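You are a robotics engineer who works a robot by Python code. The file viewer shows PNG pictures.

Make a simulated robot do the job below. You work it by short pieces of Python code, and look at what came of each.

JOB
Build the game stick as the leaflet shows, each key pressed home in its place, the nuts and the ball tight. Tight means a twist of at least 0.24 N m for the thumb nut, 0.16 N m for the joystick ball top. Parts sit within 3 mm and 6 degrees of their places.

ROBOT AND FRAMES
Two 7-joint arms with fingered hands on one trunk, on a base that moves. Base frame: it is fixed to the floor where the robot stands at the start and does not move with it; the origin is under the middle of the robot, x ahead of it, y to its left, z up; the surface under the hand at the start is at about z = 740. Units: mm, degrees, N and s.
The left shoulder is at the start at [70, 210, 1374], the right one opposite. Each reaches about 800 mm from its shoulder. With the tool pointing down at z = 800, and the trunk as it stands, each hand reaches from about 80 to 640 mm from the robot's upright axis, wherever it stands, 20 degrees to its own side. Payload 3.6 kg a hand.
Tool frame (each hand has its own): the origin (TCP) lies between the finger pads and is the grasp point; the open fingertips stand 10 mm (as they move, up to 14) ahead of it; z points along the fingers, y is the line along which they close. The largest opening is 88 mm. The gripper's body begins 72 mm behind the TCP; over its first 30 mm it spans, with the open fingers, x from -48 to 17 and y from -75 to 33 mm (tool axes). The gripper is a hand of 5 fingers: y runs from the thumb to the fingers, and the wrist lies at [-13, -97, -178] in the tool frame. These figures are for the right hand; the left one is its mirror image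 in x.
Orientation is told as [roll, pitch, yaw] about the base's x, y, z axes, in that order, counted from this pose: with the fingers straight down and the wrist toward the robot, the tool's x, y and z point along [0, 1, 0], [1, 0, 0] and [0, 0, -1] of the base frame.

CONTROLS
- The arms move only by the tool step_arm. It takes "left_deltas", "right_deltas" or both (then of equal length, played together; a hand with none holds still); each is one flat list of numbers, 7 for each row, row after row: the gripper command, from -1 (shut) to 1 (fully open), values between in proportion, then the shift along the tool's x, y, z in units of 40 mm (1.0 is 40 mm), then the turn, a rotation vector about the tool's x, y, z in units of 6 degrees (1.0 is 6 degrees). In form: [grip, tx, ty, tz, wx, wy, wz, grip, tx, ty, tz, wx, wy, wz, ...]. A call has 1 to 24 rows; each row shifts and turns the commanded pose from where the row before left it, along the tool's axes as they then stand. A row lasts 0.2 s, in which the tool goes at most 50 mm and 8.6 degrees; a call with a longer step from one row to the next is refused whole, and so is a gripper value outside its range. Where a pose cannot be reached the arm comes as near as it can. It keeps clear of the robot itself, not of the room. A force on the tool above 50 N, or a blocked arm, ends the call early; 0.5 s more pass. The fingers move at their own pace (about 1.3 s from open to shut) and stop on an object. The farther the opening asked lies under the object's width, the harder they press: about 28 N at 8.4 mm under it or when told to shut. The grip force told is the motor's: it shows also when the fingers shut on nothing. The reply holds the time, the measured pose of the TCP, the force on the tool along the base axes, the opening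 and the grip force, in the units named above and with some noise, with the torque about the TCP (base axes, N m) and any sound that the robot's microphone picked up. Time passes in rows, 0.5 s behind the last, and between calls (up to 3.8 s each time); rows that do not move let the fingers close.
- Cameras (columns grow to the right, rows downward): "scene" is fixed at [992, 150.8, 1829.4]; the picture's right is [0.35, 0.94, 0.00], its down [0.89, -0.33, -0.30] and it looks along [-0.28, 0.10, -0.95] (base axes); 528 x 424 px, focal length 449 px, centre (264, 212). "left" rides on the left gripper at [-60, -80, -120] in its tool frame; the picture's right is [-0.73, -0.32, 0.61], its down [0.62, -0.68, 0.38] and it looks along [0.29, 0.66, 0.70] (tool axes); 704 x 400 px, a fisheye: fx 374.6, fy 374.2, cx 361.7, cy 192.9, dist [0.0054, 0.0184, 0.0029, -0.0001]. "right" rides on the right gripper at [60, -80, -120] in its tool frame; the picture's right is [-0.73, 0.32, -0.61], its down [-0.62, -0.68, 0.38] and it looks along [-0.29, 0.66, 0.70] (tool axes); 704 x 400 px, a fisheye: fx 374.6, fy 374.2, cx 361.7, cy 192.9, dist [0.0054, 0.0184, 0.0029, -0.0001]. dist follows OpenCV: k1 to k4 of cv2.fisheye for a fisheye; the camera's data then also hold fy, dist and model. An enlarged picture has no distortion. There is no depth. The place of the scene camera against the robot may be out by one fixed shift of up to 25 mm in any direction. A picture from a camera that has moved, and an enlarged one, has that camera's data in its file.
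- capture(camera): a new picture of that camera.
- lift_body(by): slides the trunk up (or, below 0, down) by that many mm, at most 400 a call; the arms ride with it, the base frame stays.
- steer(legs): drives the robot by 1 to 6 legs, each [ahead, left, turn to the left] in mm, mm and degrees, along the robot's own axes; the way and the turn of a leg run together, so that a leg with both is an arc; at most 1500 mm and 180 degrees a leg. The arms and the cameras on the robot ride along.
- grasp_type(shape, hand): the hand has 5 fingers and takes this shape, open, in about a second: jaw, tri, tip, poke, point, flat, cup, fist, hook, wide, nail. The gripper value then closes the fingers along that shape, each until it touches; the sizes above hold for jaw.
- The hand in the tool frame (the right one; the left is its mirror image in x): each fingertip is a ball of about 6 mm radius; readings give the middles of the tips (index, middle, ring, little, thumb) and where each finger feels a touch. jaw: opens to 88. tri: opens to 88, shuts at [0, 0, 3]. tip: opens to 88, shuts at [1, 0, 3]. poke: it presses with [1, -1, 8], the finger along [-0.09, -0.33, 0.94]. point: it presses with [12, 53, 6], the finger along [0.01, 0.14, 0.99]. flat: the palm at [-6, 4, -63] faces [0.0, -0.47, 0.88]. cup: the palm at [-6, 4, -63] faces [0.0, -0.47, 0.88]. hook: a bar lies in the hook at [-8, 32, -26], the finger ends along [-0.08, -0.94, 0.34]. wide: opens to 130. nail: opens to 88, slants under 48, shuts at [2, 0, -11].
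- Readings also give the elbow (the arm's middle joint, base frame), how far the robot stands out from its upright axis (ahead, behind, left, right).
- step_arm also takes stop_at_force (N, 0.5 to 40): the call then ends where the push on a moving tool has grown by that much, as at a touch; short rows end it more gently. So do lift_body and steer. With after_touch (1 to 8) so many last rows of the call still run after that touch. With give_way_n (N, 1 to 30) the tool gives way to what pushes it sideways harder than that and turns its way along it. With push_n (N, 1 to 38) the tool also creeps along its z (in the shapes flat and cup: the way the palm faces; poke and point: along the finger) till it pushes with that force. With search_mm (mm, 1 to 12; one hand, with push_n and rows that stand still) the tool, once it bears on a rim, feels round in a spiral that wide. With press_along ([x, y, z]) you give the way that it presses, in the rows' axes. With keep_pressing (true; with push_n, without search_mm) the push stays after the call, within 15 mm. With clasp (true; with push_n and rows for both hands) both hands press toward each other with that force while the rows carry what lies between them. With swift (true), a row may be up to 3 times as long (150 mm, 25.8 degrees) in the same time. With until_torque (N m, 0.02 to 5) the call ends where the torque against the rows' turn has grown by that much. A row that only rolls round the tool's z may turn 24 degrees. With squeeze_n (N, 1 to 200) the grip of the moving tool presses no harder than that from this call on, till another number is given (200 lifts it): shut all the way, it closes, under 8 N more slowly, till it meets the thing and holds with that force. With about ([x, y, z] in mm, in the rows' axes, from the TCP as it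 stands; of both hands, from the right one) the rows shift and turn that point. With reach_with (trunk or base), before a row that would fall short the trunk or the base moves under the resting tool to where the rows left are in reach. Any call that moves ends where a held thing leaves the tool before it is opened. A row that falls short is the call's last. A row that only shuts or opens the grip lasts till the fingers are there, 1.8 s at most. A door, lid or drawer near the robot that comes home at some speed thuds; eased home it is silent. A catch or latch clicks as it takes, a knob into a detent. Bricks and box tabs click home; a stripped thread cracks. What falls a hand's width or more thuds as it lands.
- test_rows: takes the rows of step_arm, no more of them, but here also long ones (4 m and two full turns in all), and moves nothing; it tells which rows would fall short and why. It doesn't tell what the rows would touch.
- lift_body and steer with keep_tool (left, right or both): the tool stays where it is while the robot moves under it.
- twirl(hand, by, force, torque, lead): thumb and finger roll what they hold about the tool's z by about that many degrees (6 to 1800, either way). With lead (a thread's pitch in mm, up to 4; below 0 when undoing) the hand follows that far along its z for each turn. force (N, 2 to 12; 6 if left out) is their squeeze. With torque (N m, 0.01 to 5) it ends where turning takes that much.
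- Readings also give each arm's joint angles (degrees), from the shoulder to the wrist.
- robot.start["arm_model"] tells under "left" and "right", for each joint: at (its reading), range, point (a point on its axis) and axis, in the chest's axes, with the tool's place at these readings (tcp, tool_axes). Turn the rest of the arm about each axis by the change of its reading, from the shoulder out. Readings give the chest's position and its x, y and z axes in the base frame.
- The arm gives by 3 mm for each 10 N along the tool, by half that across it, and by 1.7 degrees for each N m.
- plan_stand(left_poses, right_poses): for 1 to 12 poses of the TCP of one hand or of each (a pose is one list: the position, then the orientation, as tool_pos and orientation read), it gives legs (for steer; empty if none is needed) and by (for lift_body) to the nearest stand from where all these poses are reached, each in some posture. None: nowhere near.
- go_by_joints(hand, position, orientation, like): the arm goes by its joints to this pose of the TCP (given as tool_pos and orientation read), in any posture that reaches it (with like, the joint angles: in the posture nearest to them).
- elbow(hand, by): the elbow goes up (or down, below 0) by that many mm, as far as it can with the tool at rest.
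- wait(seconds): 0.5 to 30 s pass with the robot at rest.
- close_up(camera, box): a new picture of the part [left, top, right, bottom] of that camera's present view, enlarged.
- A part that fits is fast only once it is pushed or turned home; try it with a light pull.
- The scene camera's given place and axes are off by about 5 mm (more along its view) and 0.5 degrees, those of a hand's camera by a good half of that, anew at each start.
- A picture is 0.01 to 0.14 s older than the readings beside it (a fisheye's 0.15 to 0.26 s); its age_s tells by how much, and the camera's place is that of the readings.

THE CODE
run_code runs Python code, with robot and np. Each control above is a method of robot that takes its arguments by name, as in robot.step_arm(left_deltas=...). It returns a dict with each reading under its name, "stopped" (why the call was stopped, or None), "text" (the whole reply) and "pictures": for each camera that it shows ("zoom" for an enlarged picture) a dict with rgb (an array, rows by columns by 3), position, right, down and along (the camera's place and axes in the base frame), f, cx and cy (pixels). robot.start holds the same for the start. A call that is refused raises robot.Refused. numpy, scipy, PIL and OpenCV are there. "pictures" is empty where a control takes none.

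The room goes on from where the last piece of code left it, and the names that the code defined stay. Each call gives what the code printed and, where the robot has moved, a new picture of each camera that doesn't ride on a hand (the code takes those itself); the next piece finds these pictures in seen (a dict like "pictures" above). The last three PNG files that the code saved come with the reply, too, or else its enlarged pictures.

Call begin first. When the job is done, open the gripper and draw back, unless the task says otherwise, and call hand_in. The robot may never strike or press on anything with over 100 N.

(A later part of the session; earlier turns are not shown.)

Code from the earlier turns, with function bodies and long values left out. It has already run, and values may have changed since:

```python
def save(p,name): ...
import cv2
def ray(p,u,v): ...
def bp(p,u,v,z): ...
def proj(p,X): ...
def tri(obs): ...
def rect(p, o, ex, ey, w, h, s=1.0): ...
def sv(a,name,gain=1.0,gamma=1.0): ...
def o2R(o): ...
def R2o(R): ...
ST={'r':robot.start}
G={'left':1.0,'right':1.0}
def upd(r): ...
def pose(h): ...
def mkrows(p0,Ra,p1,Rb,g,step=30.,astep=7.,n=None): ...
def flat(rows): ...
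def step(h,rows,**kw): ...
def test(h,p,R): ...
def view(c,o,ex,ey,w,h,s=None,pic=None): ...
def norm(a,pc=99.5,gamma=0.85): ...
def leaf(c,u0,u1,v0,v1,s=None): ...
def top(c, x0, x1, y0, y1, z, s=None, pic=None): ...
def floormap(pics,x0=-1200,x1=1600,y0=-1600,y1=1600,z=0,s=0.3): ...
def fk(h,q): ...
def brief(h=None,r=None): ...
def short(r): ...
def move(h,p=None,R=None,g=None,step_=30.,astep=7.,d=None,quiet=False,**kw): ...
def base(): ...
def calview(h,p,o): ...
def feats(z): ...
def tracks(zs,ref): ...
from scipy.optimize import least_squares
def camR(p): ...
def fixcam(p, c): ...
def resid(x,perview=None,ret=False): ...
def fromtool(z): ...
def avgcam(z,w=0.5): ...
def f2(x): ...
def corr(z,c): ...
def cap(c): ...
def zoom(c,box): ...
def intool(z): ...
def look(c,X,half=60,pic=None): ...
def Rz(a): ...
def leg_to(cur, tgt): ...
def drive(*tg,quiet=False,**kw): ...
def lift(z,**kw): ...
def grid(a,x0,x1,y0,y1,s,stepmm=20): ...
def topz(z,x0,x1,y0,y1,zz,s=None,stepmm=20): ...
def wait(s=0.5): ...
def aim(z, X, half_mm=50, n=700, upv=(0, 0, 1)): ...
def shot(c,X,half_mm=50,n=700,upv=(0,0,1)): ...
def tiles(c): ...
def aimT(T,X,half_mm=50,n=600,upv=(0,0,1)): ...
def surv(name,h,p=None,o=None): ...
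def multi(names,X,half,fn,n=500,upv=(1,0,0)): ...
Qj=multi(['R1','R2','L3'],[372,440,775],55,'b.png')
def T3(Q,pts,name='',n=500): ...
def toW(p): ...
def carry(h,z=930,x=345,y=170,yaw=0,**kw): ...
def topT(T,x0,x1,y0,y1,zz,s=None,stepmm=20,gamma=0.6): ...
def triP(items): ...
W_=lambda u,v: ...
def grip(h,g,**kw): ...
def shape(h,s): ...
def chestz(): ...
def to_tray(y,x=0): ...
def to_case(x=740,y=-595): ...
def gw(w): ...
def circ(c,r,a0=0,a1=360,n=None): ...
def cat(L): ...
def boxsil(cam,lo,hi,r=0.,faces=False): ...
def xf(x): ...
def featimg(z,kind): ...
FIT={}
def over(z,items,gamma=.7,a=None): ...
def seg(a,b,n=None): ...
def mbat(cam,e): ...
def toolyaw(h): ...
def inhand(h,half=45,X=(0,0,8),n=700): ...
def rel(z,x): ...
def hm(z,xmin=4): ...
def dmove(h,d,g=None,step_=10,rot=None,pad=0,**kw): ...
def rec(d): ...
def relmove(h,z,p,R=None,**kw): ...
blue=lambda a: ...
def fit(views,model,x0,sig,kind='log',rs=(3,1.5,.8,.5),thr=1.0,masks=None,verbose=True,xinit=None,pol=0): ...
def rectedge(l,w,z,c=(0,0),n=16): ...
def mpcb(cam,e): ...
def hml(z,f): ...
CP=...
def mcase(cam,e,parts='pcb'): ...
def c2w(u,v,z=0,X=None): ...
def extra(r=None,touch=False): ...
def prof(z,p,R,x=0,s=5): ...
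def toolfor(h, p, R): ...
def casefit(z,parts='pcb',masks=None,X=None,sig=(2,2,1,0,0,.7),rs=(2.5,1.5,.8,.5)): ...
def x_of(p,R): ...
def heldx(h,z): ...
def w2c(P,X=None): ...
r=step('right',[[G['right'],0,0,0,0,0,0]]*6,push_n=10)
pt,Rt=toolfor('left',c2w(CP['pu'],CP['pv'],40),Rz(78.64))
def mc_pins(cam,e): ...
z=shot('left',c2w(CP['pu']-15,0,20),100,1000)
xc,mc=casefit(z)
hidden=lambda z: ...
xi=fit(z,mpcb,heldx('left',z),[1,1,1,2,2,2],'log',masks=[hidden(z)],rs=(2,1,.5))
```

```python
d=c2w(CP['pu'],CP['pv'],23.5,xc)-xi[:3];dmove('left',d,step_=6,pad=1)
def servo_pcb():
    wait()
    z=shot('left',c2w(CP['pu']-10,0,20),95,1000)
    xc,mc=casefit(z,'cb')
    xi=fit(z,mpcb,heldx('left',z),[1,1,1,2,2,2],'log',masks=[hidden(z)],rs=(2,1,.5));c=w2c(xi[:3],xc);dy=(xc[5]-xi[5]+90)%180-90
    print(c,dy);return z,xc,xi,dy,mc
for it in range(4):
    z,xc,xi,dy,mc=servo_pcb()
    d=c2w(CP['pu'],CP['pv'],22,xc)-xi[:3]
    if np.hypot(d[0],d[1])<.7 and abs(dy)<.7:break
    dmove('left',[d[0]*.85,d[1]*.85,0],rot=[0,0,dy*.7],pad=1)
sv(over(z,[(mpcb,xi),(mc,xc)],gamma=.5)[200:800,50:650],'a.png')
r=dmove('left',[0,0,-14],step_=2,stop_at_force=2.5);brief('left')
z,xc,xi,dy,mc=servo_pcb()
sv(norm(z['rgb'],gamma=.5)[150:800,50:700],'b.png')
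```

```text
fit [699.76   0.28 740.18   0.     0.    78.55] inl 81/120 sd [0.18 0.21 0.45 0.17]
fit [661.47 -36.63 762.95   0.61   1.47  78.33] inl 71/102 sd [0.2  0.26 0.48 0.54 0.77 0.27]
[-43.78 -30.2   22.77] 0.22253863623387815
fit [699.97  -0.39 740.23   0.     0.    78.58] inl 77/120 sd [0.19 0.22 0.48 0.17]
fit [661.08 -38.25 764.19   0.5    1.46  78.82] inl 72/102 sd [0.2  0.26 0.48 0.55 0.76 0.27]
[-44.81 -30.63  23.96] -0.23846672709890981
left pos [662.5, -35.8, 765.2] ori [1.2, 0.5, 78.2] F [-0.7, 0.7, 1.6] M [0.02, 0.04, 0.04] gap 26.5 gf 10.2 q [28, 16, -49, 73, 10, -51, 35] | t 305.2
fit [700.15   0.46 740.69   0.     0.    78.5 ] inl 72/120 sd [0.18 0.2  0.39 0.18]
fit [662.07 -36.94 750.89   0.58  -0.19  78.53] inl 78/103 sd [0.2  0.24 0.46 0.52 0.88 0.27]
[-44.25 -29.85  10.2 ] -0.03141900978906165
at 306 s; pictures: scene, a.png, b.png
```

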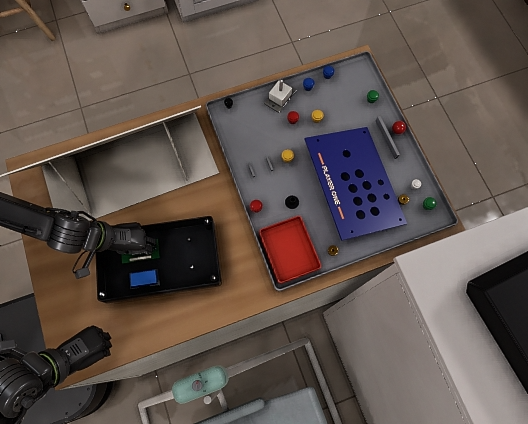

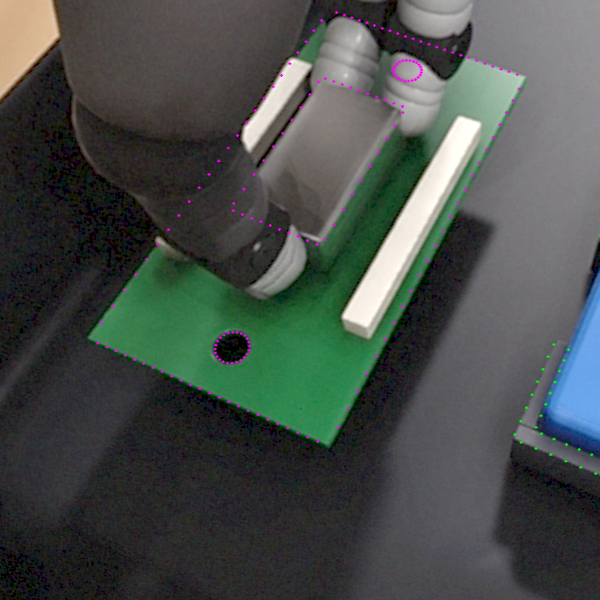

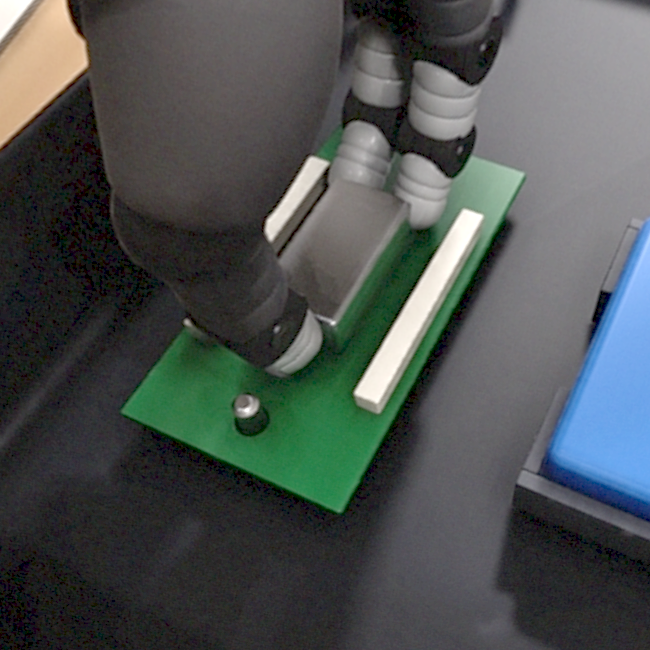

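```python
r=step('left',[[G['left'],0,0,0,0,0,0]]*5,push_n=5);brief('left')
grip('left',gw(39));dmove('left',[0,0,25],step_=5,stop_at_force=6);dmove('left',[0,0,55],step_=20);wait()
z=shot('left',c2w(CP['pu']-5,0,20),85,800)
xc,mc=casefit(z)
xi=fit(z,mpcb,x_of(c2w(CP['pu'],CP['pv'],11.5,xc),Rz(xc[5])),[1,1,1,2,2,2],'log',rs=(2,1,.5));print(w2c(xi[:3],xc))
sv(norm(z['rgb'],gamma=.5),'a.png')
```

```text
left pos [662.5, -35.8, 764.8] ori [1.2, 0.4, 78.2] F [-0.3, -0.1, 4.1] M [0.02, 0.02, 0.03] gap 27.1 gf 10.0 q [28, 16, -49, 73, 10, -51, 35] | t 306.9
fit [700.66  -0.4  740.34   0.     0.    78.63] inl 107/180 sd [0.12 0.13 0.33 0.11]
fit [662.59 -38.7  751.92  -0.04   0.57  78.49] inl 153/184 sd [0.12 0.17 0.43 0.33 0.42 0.16]
[-45.05 -29.77  11.58]
at 312 s; pictures: scene, a.png
```

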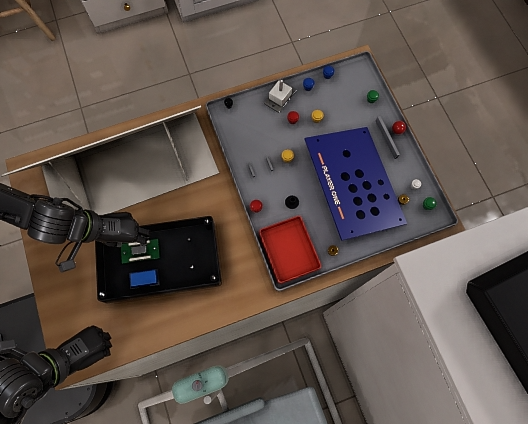

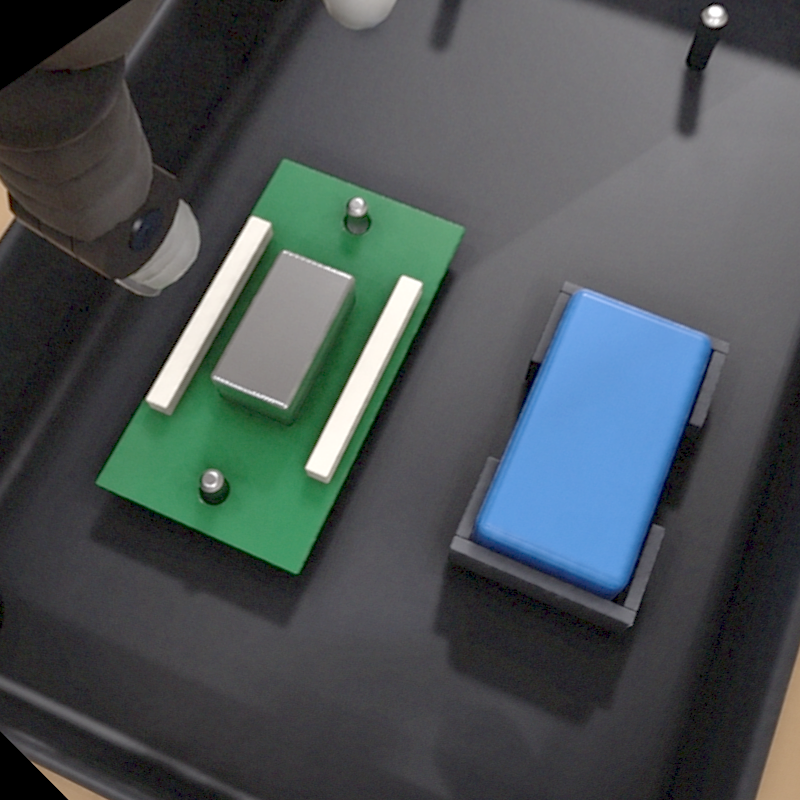

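```python
def carry(h,z=880,x=380,y=170,yaw=0,**kw):
    s=1 if h=='left' else -1
    return move(h,toW([x,s*y,z]),[0,0,base()[2]+yaw],**kw)
dmove('left',[0,0,30],step_=20)
carry('left');carry('right')
to_tray(280,-70)
move('left',[360,440,900],[0,0,20],g=gw(58),quiet=True)
move('left',[375.3,432.3,850],[0,0,35.3]);wait()
JOY=[84,50,3,68,3.4,46,42,33]
def mjoy(cam,e):
    l,w,t,hs,hr,bl,bw,bh=e if len(e) else JOY
    L=[]
    # plate: only the parts that stick out, body: silhouette
    for s in(-1,1):
        L+=[seg([s*l/2,-w/2,t],[s*l/2,w/2,t],16),circ([s*hs/2,0,t],hr,n=20)]
    for s in(-1,1):
        if s*cam[1]>0:L.append(seg([-l/2,s*w/2,t],[l/2,s*w/2,t],20))
        else:L+=[seg([k*l/2,s*w/2,t],[k*(l/2-8),s*w/2,t],6) for k in(-1,1)]
    L+=[l_ for l_ in boxsil(cam,[-bl/2,-bw/2,t-1.5],[bl/2,bw/2,bh],1.5) if l_[0][:,2].max()>t+3]
    return cat(L)
z=shot('left',[375.3,432.3,765],65,800)
for q in [Qj[0],Qj[1],Qj[2],z]:
    x=fit(q,mjoy,[375.3,432.3,745.5,0,0,-54.7]+JOY,[3,3,.01,0,0,3,2,2,.01,2,1,2,2,2],'log',rs=(2.5,1.5,1,.6))
sv(over(z,[(mjoy,x)]),'a.png')
```

```text
left pos [566.1, -215.3, 877.8] ori [0.2, 0.0, 90.0] F [0.0, -0.4, 0.1] M [0.03, 0.02, -0.01] gap 38.1 gf 0.1 q [1, 45, -38, 132, 4, -77, 54] | t 315.3
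right pos [908.9, -217.9, 879.8] ori [0.2, -0.1, 89.6] F [0.0, 1.0, -0.2] M [0.02, -0.02, 0.03] gap 4.1 gf 0.0 q [-9, 29, -24, 133, 0, -80, 38] | t 316.8
base [-71.2 282.6  -0.1] t 335.1
left pos [374.3, 430.3, 848.2] ori [-0.1, 0.0, 35.2] F [0.7, -0.5, -0.2] M [0.02, 0.01, 0.03] gap 60.2 gf 0.1 q [82, 29, -128, 111, 35, -81, 140] | t 339.1
fit [375.14 431.76 745.5    0.     0.   -54.7   83.8   49.99   3.    67.71   3.52  47.32  43.25  35.23] inl 187/197 sd [0.06 0.08 0.01 0.13 0.2  0.22 0.01 0.26 0.09 0.18 0.18 0.54]
fit [375.33 433.28 745.5    0.     0.   -54.8   84.13  49.95   3.    68.06   3.58  47.42  43.35  34.81] inl 192/200 sd [0.08 0.05 0.01 0.13 0.19 0.21 0.01 0.26 0.09 0.17 0.18 0.39]
fit [376.2  431.38 745.5    0.     0.   -54.76  85.89  49.49   3.    69.85   3.53  46.5   44.03  33.68] inl 164/224 sd [0.08 0.09 0.01 0.16 0.22 0.25 0.01 0.33 0.11 0.63 0.12 0.51]
fit [374.66 432.06 745.5    0.     0.   -55.21  83.44  49.79   3.    67.86   3.55  47.18  43.07  35.07] inl 130/200 sd [0.07 0.12 0.01 0.18 0.24 0.31 0.01 0.36 0.12 0.18 0.23 0.32]
at 340 s; pictures: scene, a.png
```

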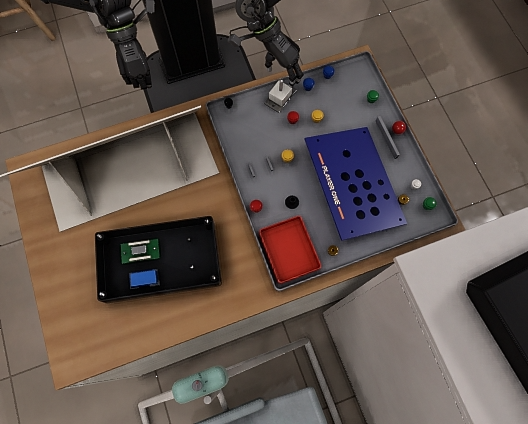

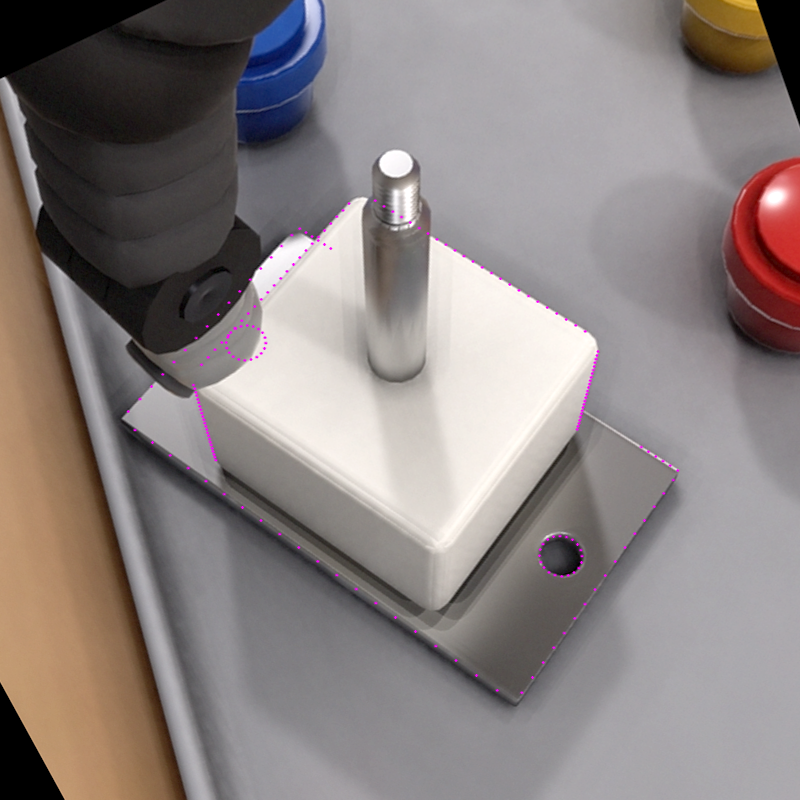

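```python
JOY=[84,50,3,68,3.55,47.3,43.2,35]
x=fit(z,mjoy,[375,432,745.5,0,0,-54.8],[3,3,.5,0,0,3],'log',rs=(1.5,1,.6))
print(ST['r']['left_elbow'])
relmove('left',z,[x[0],x[1],x[2]+55],[0,0,x[5]+90],step_=10,stop_at_force=4);brief('left')
dmove('left',[0,0,-24],step_=5,stop_at_force=4);brief('left')
r=grip('left',-1,squeeze_n=16);brief('left');extra(touch=True)
dmove('left',[0,0,35],step_=8);wait();brief('left')
zi=inhand('left',65,X=(0,0,15),n=800);p=zi['tp']
hid=lambda z:(lambda P:(lambda Q:(Q[:,0]>0))((P-z['tp'])@z['tR']))
xi=fit(zi,mjoy,[p[0],p[1],p[2]-31,0,0,toolyaw('left')-90],[2,1,2,3,3,5],'log',rs=(3,2,1,.5),masks=[hid(zi)]);print(rel(zi,xi));sv(over(zi,[(mjoy,xi)]),'a.png')
```

```text
fit [374.71 432.29 745.21   0.     0.   -55.31] inl 132/200 sd [0.07 0.13 0.26 0.18]
[271.5, 617.1, 1204.9]
left pos [373.3, 432.0, 802.3] ori [0.1, 0.1, 34.8] F [0.1, 0.7, -0.2] M [0.01, -0.02, -0.02] gap 60.2 gf 0.0 q [77, 26, -130, 105, 32, -77, 141] | t 342.0
left pos [373.9, 431.9, 779.9] ori [0.1, 0.1, 34.8] F [0.4, 0.6, 0.1] M [-0.01, -0.03, 0.04] gap 60.2 gf 0.1 q [74, 24, -131, 100, 30, -75, 142] | t 344.2
left pos [373.2, 431.7, 778.6] ori [0.1, 0.1, 34.8] F [-0.3, 0.3, 0.0] M [0.01, 0.0, -0.01] gap 38.4 gf 15.9 q [74, 24, -131, 100, 30, -75, 142] | t 345.9
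  >> left_touch: [[-6.7, 20.6, 3.3], [7.9, 22.6, 3.2], -, -, [0.0, -23.7, 2.3]]
left pos [375.2, 430.8, 812.9] ori [0.2, 0.1, 34.6] F [-0.5, 0.1, -2.5] M [-0.01, -0.02, -0.01] gap 36.2 gf 16.6 q [77, 27, -129, 106, 32, -78, 140] | t 347.9
fit [377.44 430.87 780.39   9.13  -7.03 -54.04] inl 37/90 sd [0.53 0.66 1.25 1.09 0.88 0.85]
(array([-1.64,  2.36, 32.83]), array([[-1.  ,  0.02, -0.06],
       [ 0.03,  0.98, -0.19],
       [ 0.05, -0.19, -0.98]]))
at 348 s; pictures: scene, a.png
```

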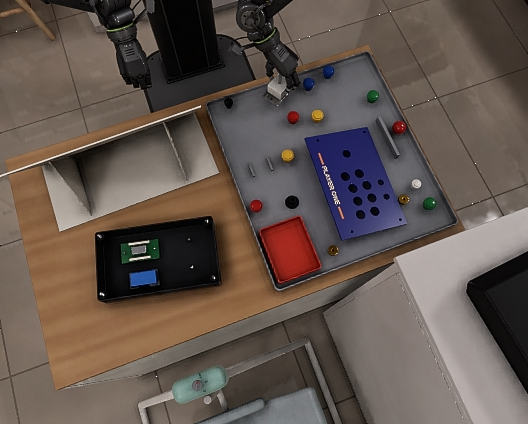

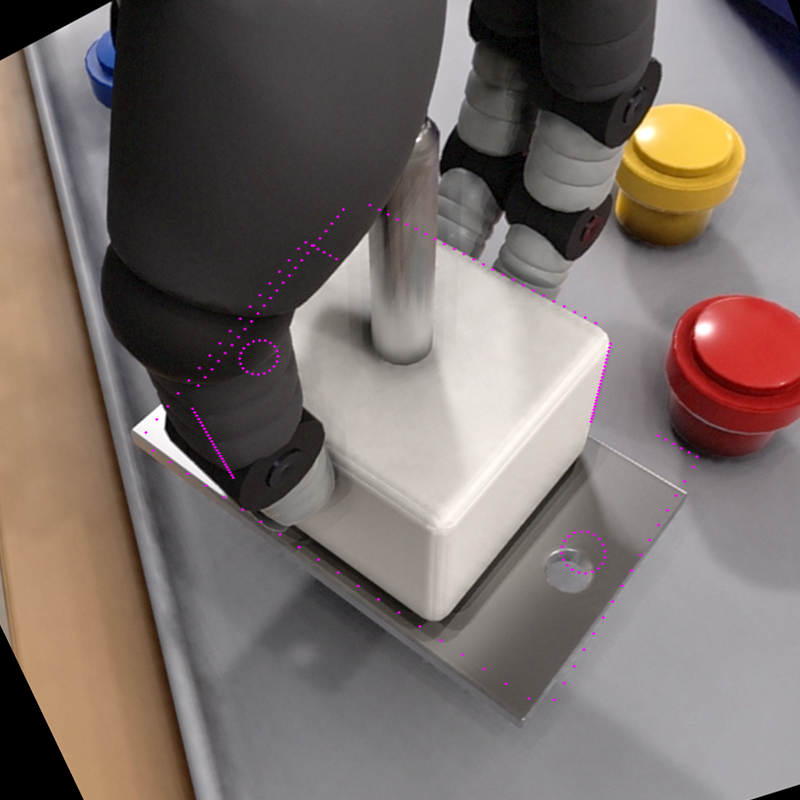

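```python
def pnp(z,pairs,x0,sig):
    x0=np.array(x0,float);sig=np.array(sig,float);P=np.array([a for a,b in pairs],float);q=np.array([b for a,b in pairs],float)
    def f(x):
        p,R=xf(x);return np.r_[((proj(z,P@R.T+p)-q)/1.5).ravel(),(x-x0)/sig]
    s=least_squares(f,x0);print('pnp',s.x,'res px',abs(s.fun[:-6]).max()*1.5);return s.x
x0=[p[0],p[1],p[2]-33,0,0,toolyaw('left')-90]
xi=pnp(zi,[((42,25,3),(687,492)),((42,-25,3),(523,718)),((-42,-25,3),(133,432)),((34,0,3),(570,570)),((23.2,21.2,34.3),(608,342)),((23,-21,34.5),(438,527))],x0,[5,5,5,10,10,10])
xi=fit(zi,mjoy,xi,[2,1,2,3,3,5],'log',rs=(1,.7,.5),masks=[hid(zi)]);print(rel(zi,xi));sv(over(zi,[(mjoy,xi)]),'a.png')
wait(2);brief('left');extra(touch=True);print(ST['r']['left_fingertips'])
```

```text
pnp [375.58 430.   777.43   0.14  -0.48 -57.93] res px 4.673128027128314
fit [375.43 429.53 777.88  -1.19   0.89 -57.96] inl 63/89 sd [0.28 0.3  0.56 0.88 0.56 0.41]
(array([-1.61, -0.05, 35.33]), array([[-1.  , -0.05,  0.01],
       [-0.05,  1.  ,  0.02],
       [-0.01,  0.02, -1.  ]]))
left pos [375.1, 430.8, 812.8] ori [0.2, 0.1, 34.6] F [0.4, -0.6, -1.3] M [0.01, -0.02, 0.01] gap 36.2 gf 16.3 q [77, 27, -129, 106, 32, -78, 140] | t 349.9
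  >> left_touch: [[-6.5, 20.9, 3.9], [8.0, 21.1, 2.4], -, -, [0.1, -22.8, 3.4]]
[[-6.8, 23.8, 4.3], [7.9, 25.0, 2.3], [20.8, -5.1, -53.5], [31.1, -6.4, -58.6], [0.8, -27.3, 3.2]]
at 350 s; pictures: scene, a.png
```

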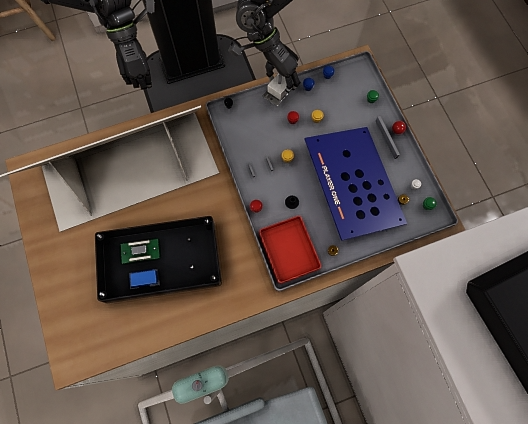

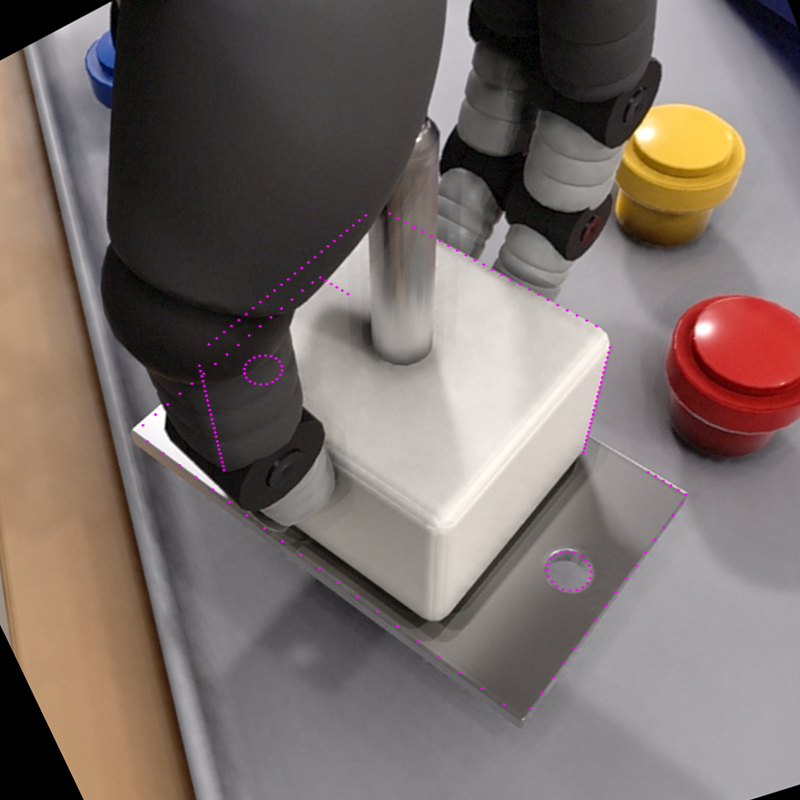

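```python
dmove('left',[0,0,-24],step_=8);r=dmove('left',[0,0,-16],step_=2,stop_at_force=4);brief('left')
grip('left',gw(54))
r=dmove('left',[0.5,-0.7,-7],step_=2,stop_at_force=3);brief('left');extra(touch=True)
r=grip('left',-1,squeeze_n=16);brief('left');extra(touch=True)
dmove('left',[0,0,35],step_=8);wait();brief('left')
zi=inhand('left',65,X=(0,0,15),n=800);p=zi['tp']
def mfit(z,model,x0,sig,spread,n=8,**kw):
    best=None;rng=np.random.default_rng(0)
    for i in range(n):
        xs=np.array(x0,float);xs[:len(spread)]+=(rng.normal(size=len(spread))*spread if i else 0)
        try:x=fit(z,model,x0,sig,xinit=xs,verbose=False,**kw)
        except Exception as e:continue
        if best is None or FIT['n']>best[0]:best=(FIT['n'],x,dict(FIT))
    FIT.update(best[2]);print('mfit',best[1],'inl',best[0],round(FIT['inl'],2));return best[1]
xi=mfit(zi,mjoy,[p[0],p[1],p[2]-30,0,0,toolyaw('left')-91],[2,1,3,2,2,3],[1.5,1.5,2,0,0,1.5],n=12,rs=(2,1.2,.7,.5),masks=[hid(zi)]);print(rel(zi,xi));sv(over(zi,[(mjoy,xi)]),'a.png')
```

```text
left pos [375.7, 432.6, 779.4] ori [0.2, 0.1, 34.6] F [-0.4, -0.4, 0.2] M [0.0, 0.01, -0.03] gap 36.3 gf 16.2 q [73, 25, -130, 99, 30, -75, 141] | t 353.2
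  >> stopped in row 8 (left hand): the force on the tool changed by as much as was asked; the commanded pose now lies on the row's line, as far along as the tool got
left pos [375.6, 431.5, 772.0] ori [0.1, 0.1, 34.6] F [-0.3, 1.0, 0.5] M [0.04, -0.02, 0.0] gap 54.7 gf 0.0 q [72, 24, -130, 98, 29, -74, 141] | t 356.1
left pos [375.6, 431.7, 771.7] ori [0.1, 0.1, 34.6] F [-0.3, 0.8, 0.4] M [-0.03, -0.02, 0.0] gap 36.2 gf 15.6 q [72, 24, -130, 98, 29, -74, 141] | t 357.8
  >> left_touch: [[-9.0, 20.3, 3.2], [8.2, 21.5, 3.4], -, -, [-0.5, -22.4, 3.4]]
left pos [374.9, 432.9, 805.8] ori [0.1, 0.1, 34.6] F [0.2, -0.6, -1.5] M [-0.01, 0.03, -0.01] gap 35.4 gf 16.1 q [76, 27, -129, 105, 32, -78, 140] | t 360.0
mfit [372.32 430.47 773.39   0.14   0.68 -58.16] inl 51 0.57
(array([-0.27, -2.88, 32.66]), array([[-1.  , -0.05, -0.01],
       [-0.05,  1.  ,  0.01],
       [ 0.01,  0.01, -1.  ]]))
at 360 s; pictures: scene, a.png
```

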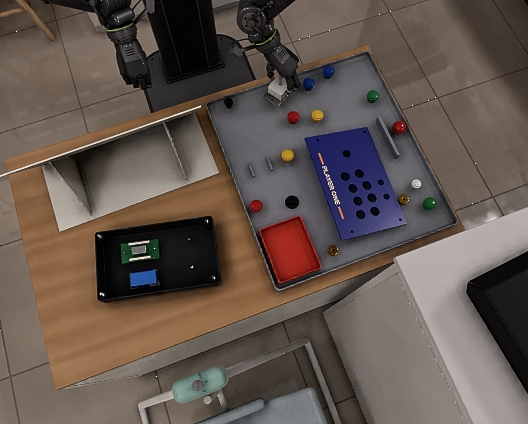

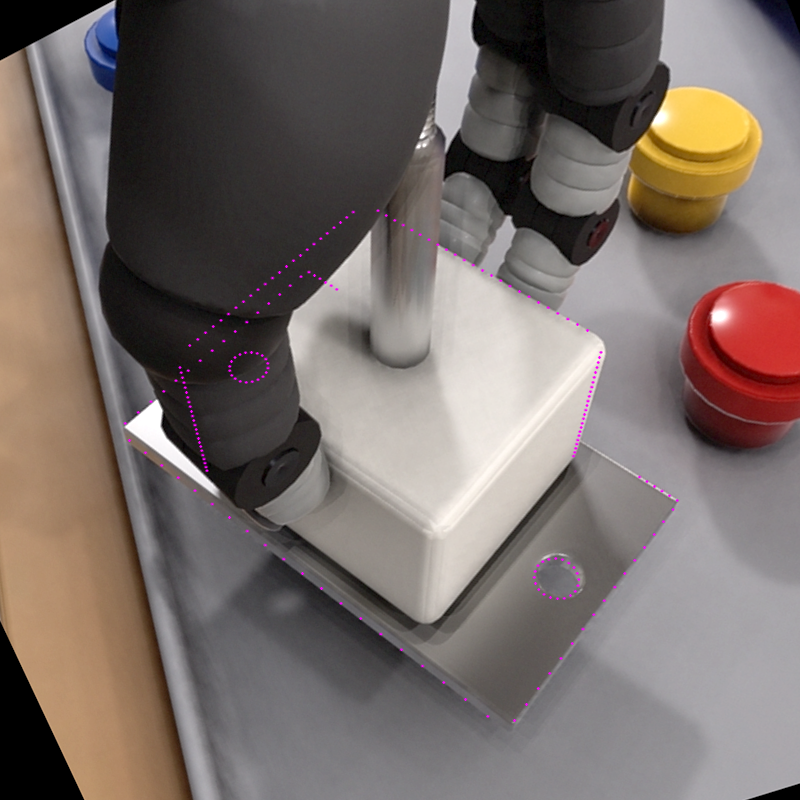

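```python
move('right',[270,190,850],[0,0,55]);wait()
p,R=pose('left')
zr=shot('right',p-R[:,2]*15,70,800)
sv(norm(zr['rgb']),'a.png');brief('left');extra(touch=True)
```

```text
right pos [267.5, 189.6, 850.4] ori [0.1, 0.0, 55.0] F [-1.1, -0.5, 0.2] M [0.0, 0.01, -0.03] gap 4.1 gf 0.1 q [4, 42, -42, 126, 33, -59, -1] | t 363.2
left pos [374.9, 432.8, 805.8] ori [0.1, 0.1, 34.6] F [0.2, -0.2, -0.8] M [0.01, 0.0, -0.05] gap 35.4 gf 15.9 q [76, 27, -129, 105, 32, -78, 140] | t 363.7
  >> left_touch: [[-8.1, 21.4, 3.0], [8.3, 20.9, 2.9], -, -, [0.0, -22.6, 3.2]]
at 364 s; pictures: scene, a.png
```

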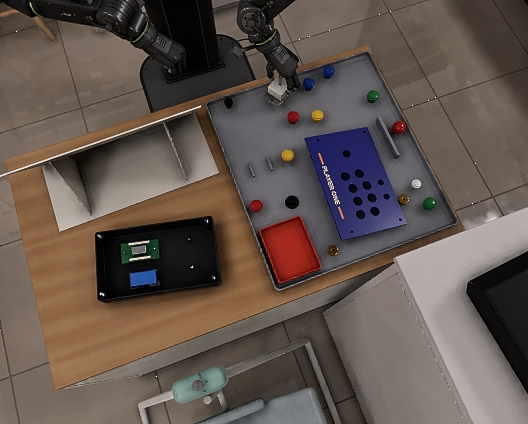

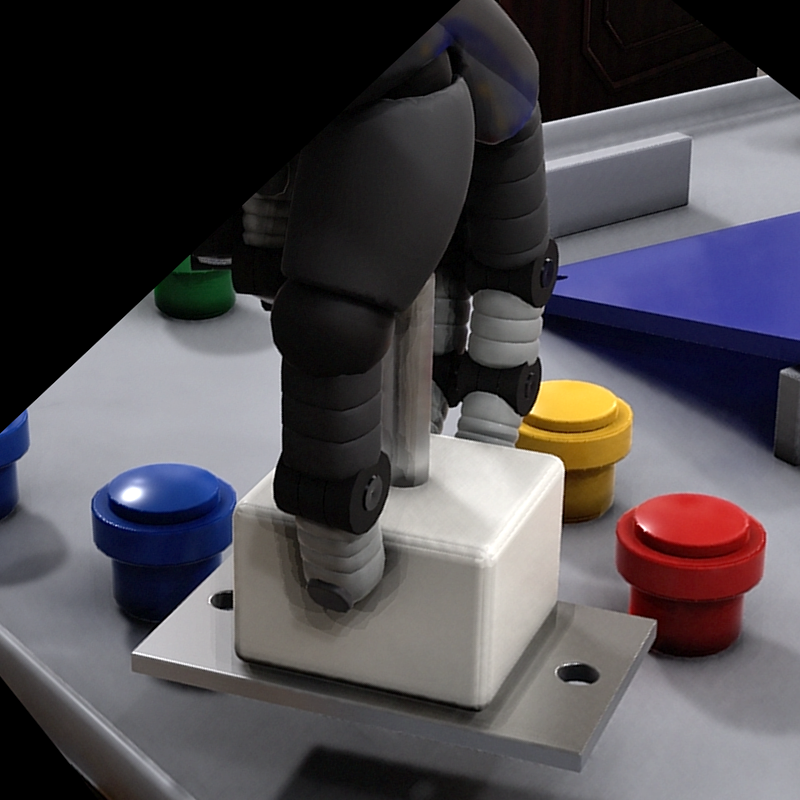

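```python
for nme,a,b in [('c+-',(513,720),(583,748)),('c++',(677,499),(657,617)),('c--',(124,427),(132,655)),('hole',(560,575),(578,672)),('body+-',(430,533),(486,555)),('body++',(604,348),(563,461)),('bodybase',(428,622),(482,707))]:
    X,res=tri([(zi,*a),(zr,*b)]);print(nme,X,zi['tR'].T@(X-zi['tp']),res)
X,res=tri([(zi,513,724),(zr,581,769)]);print(X,res)
```

```text
c+- [375.37 382.46 775.58] [-41.5  -27.66  30.4 ] [0.56 0.56]
c++ [416.43 408.88 774.59] [-43.1   21.14  31.33] [0.14 0.14]
c-- [330.48 454.35 774.7 ] [ 43.16 -23.74  31.48] [0.48 0.48]
hole [391.69 402.33 774.68] [-34.42  -2.94  31.29] [0.15 0.15]
body+- [367.88 399.63 806.75] [-23.04 -24.12  -0.72] [0.45 0.45]
body++ [403.49 421.8  805.29] [-25.04  17.79   0.67] [0.03 0.03]
bodybase [368.52 400.64 776.84] [-22.64 -22.97  29.19] [0.36 0.36]
[376.13 383.43 770.63] [0.45 0.45]
at 364 s; pictures: none, as the robot has not moved
```

```python
dmove('left',[0,0,-15],step_=5)
A_=[]
for k in range(3):
    wait(4);A_.append(zoom('left',[300,180,500,380]));print(ST['r']['left_finger_gap'],ST['r']['left_mean force'],ST['r']['left_touch'],ST['r']['left_fingertips'])
g=[cv2.cvtColor(a['rgb'],cv2.COLOR_RGB2GRAY).astype(np.float32) for a in A_]
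sv(np.hstack([norm(A_[0]['rgb']),np.repeat(np.clip(128+3*(g[2]*g[0].mean()/g[2].mean()-g[0]),0,255)[...,None],3,2)]),'a.png')
```

```text
35.4 [-0.07, -0.05, -1.26] [[-8.7, 20.9, 3.1], [7.5, 20.9, 2.7], None, None, [0.3, -23.5, 2.6]] [[-8.0, 24.2, 3.7], [6.7, 24.2, 3.5], [20.7, -2.6, -55.0], [30.6, -5.2, -58.7], [-0.2, -27.6, 2.9]]
35.4 [0.07, -0.16, -1.35] [[-7.1, 21.6, 3.0], [8.6, 21.2, 3.3], None, None, [-0.3, -23.3, 2.9]] [[-8.0, 24.2, 3.7], [6.7, 24.2, 3.5], [20.7, -2.6, -55.0], [30.6, -5.2, -58.7], [-0.2, -27.6, 2.9]]
35.4 [0.05, 0.12, -1.33] [[-7.7, 21.1, 3.1], [8.1, 20.9, 3.1], None, None, [-0.4, -22.4, 3.5]] [[-8.0, 24.2, 3.7], [6.7, 24.2, 3.5], [20.7, -2.6, -55.0], [30.6, -5.2, -58.7], [-0.2, -27.6, 2.9]]
at 377 s; pictures: scene, a.png
```

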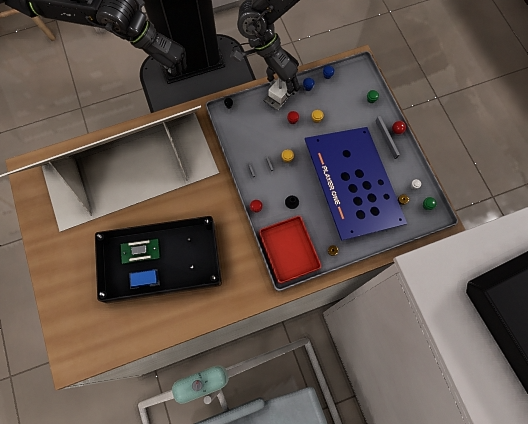

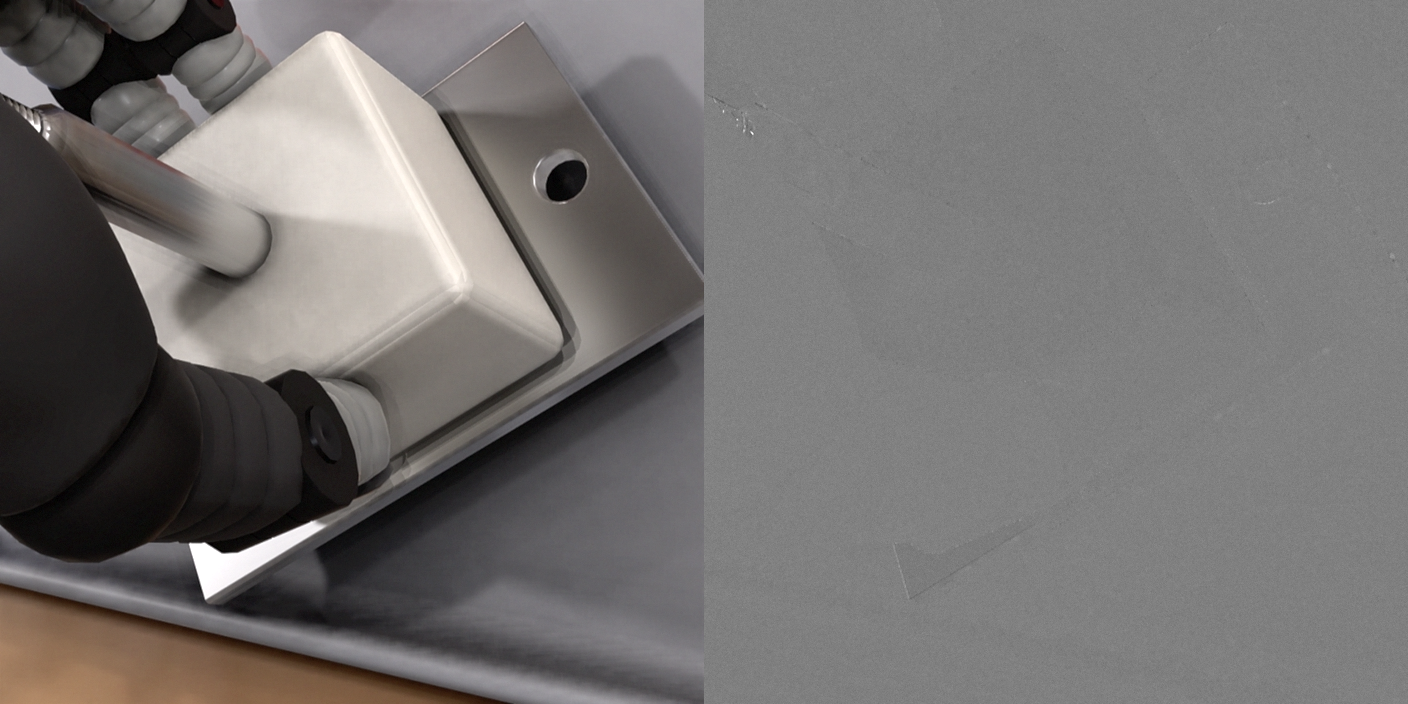

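```python
r=dmove('left',[0,0,-20],step_=2,stop_at_force=4);brief('left')
ims=[]
def snap():
    wait();z=cap('left');ims.append(norm(z['rgb'][130:400,270:540]));print(ST['r']['left_tool_pos'],ST['r']['left_finger_gap'],ST['r']['left_mean force'],ST['r']['left_fingertips'][0],ST['r']['left_fingertips'][4])
grip('left',gw(54));snap()
r=dmove('left',[-1.5,-1,-7],step_=2,stop_at_force=3);snap()
grip('left',-1,squeeze_n=16);snap()
dmove('left',[0,0,4],step_=2);snap()
dmove('left',[0,0,6],step_=2);snap()
dmove('left',[0,0,10],step_=2);snap()
sv(cv2.resize(np.vstack([np.hstack(ims[:3]),np.hstack(ims[3:])]),None,fx=1.5,fy=1.5,interpolation=cv2.INTER_CUBIC),'a.png')
```

```text
left pos [374.6, 433.3, 785.1] ori [0.2, 0.0, 34.7] F [1.1, -0.7, 0.4] M [0.04, 0.12, 0.02] gap 35.5 gf 16.0 q [73, 26, -129, 101, 30, -76, 140] | t 378.2
  >> stopped in row 5 (left hand): the force on the tool changed by as much as was asked; the commanded pose now lies on the row's line, as far along as the tool got
[374.5, 433.4, 784.6] 54.4 [-0.01, 0.1, -0.02] [-7.9, 32.5, 3.0] [-0.4, -33.8, 3.0]
[373.6, 431.3, 780.3] 54.4 [0.08, -0.11, 0.31] [-7.9, 32.5, 3.0] [-0.4, -33.8, 3.0]
[373.4, 431.5, 778.8] 35.8 [0.43, 0.43, -0.08] [-7.5, 25.3, 2.5] [0.2, -26.3, 3.0]
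[372.8, 431.3, 782.1] 35.6 [-0.31, 0.35, -1.55] [-7.5, 25.3, 2.5] [0.2, -26.3, 3.0]
[372.4, 431.2, 788.4] 35.9 [0.16, -0.43, -1.67] [-6.4, 24.0, 2.8] [1.1, -25.6, 2.1]
[373.7, 431.2, 798.0] 35.7 [0.14, 0.06, -1.15] [-6.4, 24.0, 2.8] [0.3, -27.1, 2.8]
at 389 s; pictures: scene, a.png
```

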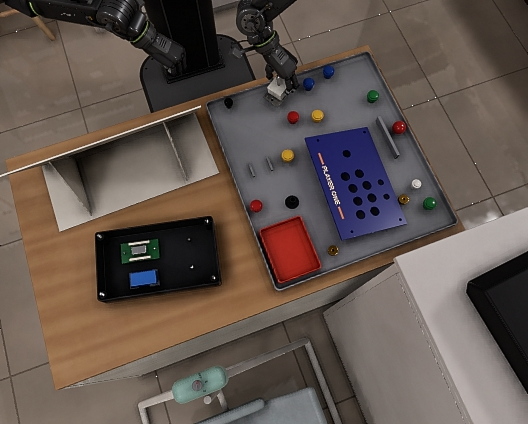

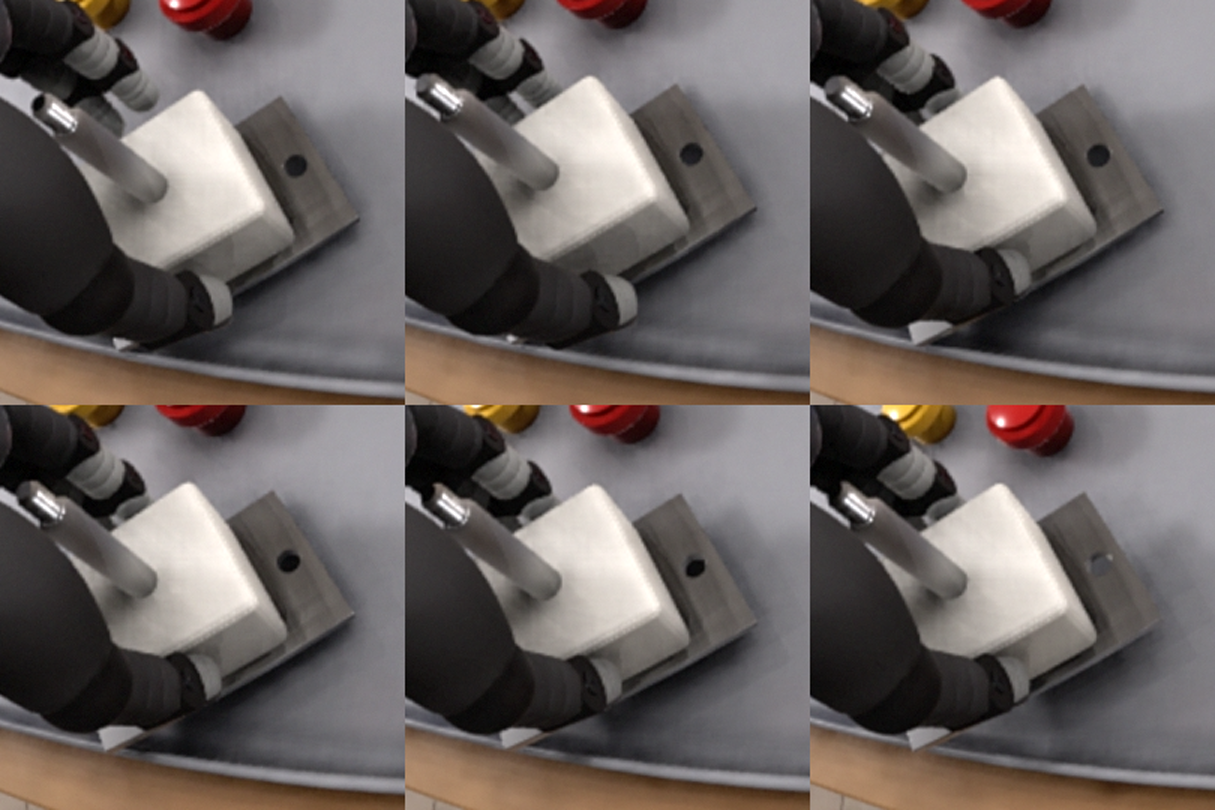

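```python
dmove('left',[0,0,15],step_=3);wait()
zi=inhand('left',65,X=(0,0,15),n=700);p,R=pose('left')
zr=shot('right',p+R[:,2]*5,65,700)
sv(np.hstack([norm(zi['rgb']),norm(zr['rgb'])]),'a.png');brief('left');extra(touch=True)
```

```text
left pos [373.2, 429.8, 813.8] ori [0.1, 0.1, 34.7] F [-0.6, -0.3, -1.6] M [0.01, 0.01, 0.04] gap 35.7 gf 16.2 q [77, 27, -128, 106, 32, -79, 139] | t 391.1
  >> left_touch: [[-7.1, 20.8, 4.3], [7.4, 21.1, 2.9], -, -, [-1.0, -23.0, 3.2]]
at 391 s; pictures: scene, a.png
```

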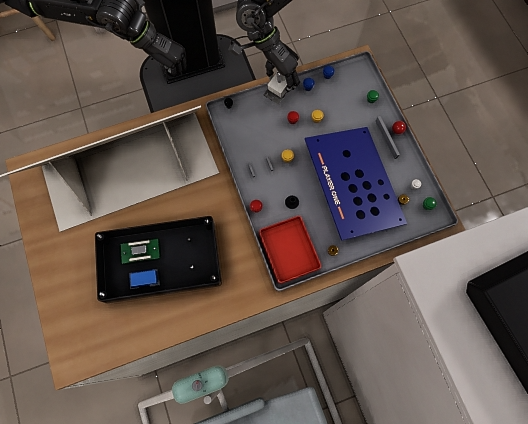

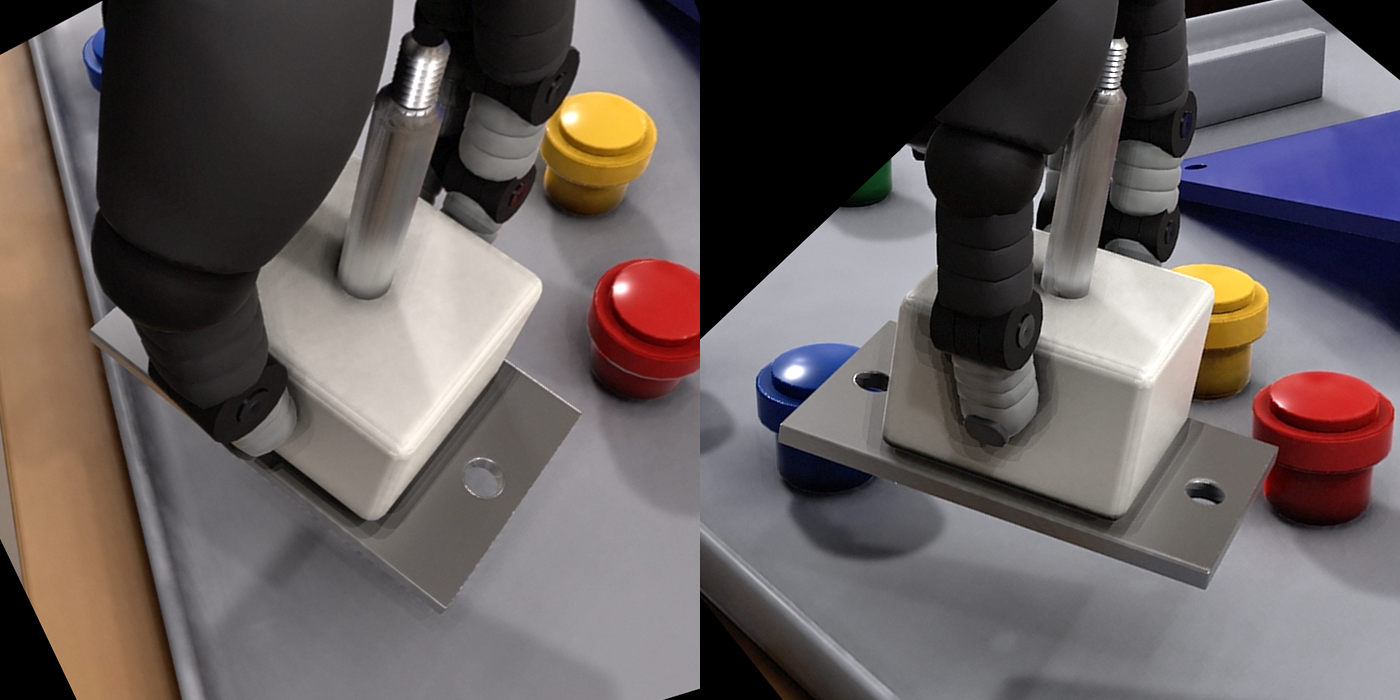

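```python
dmove('left',[10,-4,-15],step_=5)
r=dmove('left',[0,0,-25],step_=2,stop_at_force=3);brief('left')
grip('left',gw(56),squeeze_n=16);dmove('left',[0,0,25],step_=5);wait()
z=shot('left',[383,428,765],65,800)
x=mfit(z,mjoy,[383,427,745.5,0,0,-57],[4,4,.5,0,0,4],[3,3,0,0,0,2],n=12,rs=(2.5,1.5,1,.6),masks=[lambda P:((P-z['tp'])@z['tR'])[:,0]>10])
sv(over(z,[(mjoy,x)]),'a.png')
```

```text
left pos [383.7, 427.2, 774.4] ori [0.1, 0.1, 34.6] F [-0.1, 1.0, 0.2] M [-0.03, -0.05, -0.04] gap 35.3 gf 15.8 q [72, 24, -128, 97, 30, -74, 140] | t 395.3
mfit [382.52 424.29 745.42   0.     0.   -56.14] inl 89 0.91
at 399 s; pictures: scene, a.png
```

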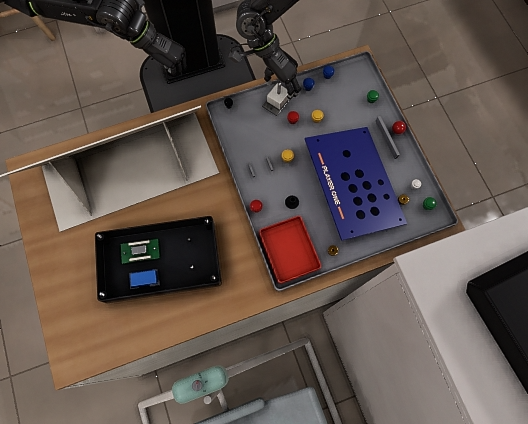

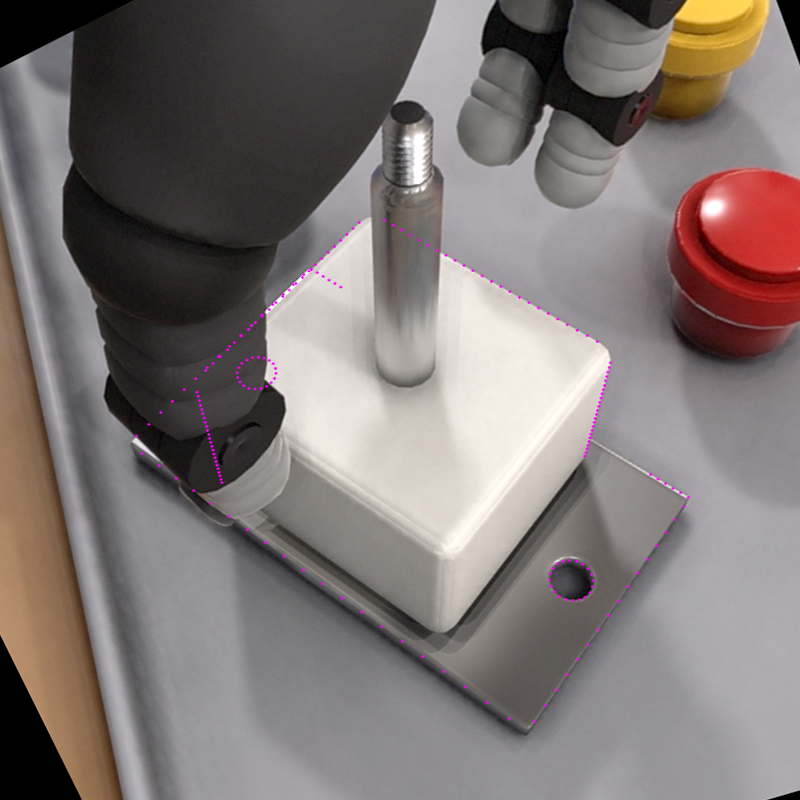

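```python
Rt=o2R([0,0,x[5]+90]);tp=x[:3]+Rt[:,0]*7+[0,0,28]
relmove('left',z,tp+[0,0,20],Rt,pad=1);dmove('left',[0,0,-20],step_=4,stop_at_force=3);brief('left')
grip('left',-1,squeeze_n=15);dmove('left',[0,0,10],step_=2);dmove('left',[0,0,25],step_=8);wait();brief('left')
zi=inhand('left',65,X=(-7,0,15),n=800);p=zi['tp']-zi['tR'][:,0]*7
hid=lambda z:(lambda P:(lambda Q:(Q[:,0]>0))((P-z['tp'])@z['tR']))
xi=mfit(zi,mjoy,[p[0],p[1],p[2]-29,0,0,toolyaw('left')-91],[2,1,3,2,2,3],[1.5,1.5,2,0,0,1.5],n=16,rs=(2,1.2,.7,.5),masks=[hid(zi)]);print(rel(zi,xi));sv(over(zi,[(mjoy,xi)]),'a.png')
```

```text
left pos [378.8, 430.2, 773.2] ori [-0.2, -0.1, 33.8] F [0.5, 0.0, 0.1] M [-0.01, 0.0, 0.02] gap 57.3 gf 0.0 q [72, 25, -129, 98, 29, -74, 140] | t 401.4
left pos [379.6, 430.2, 807.7] ori [-0.2, -0.1, 33.8] F [0.6, -0.5, -1.4] M [0.02, -0.03, -0.01] gap 35.5 gf 15.5 q [76, 27, -128, 104, 31, -77, 139] | t 406.0
mfit [381.6  423.89 779.84  -0.06  -0.74 -56.71] inl 83 0.89
(array([-6.21, -1.8 , 27.86]), array([[-1.  , -0.01,  0.  ],
       [-0.01,  1.  , -0.01],
       [-0.  , -0.01, -1.  ]]))
at 406 s; pictures: scene, a.png
```

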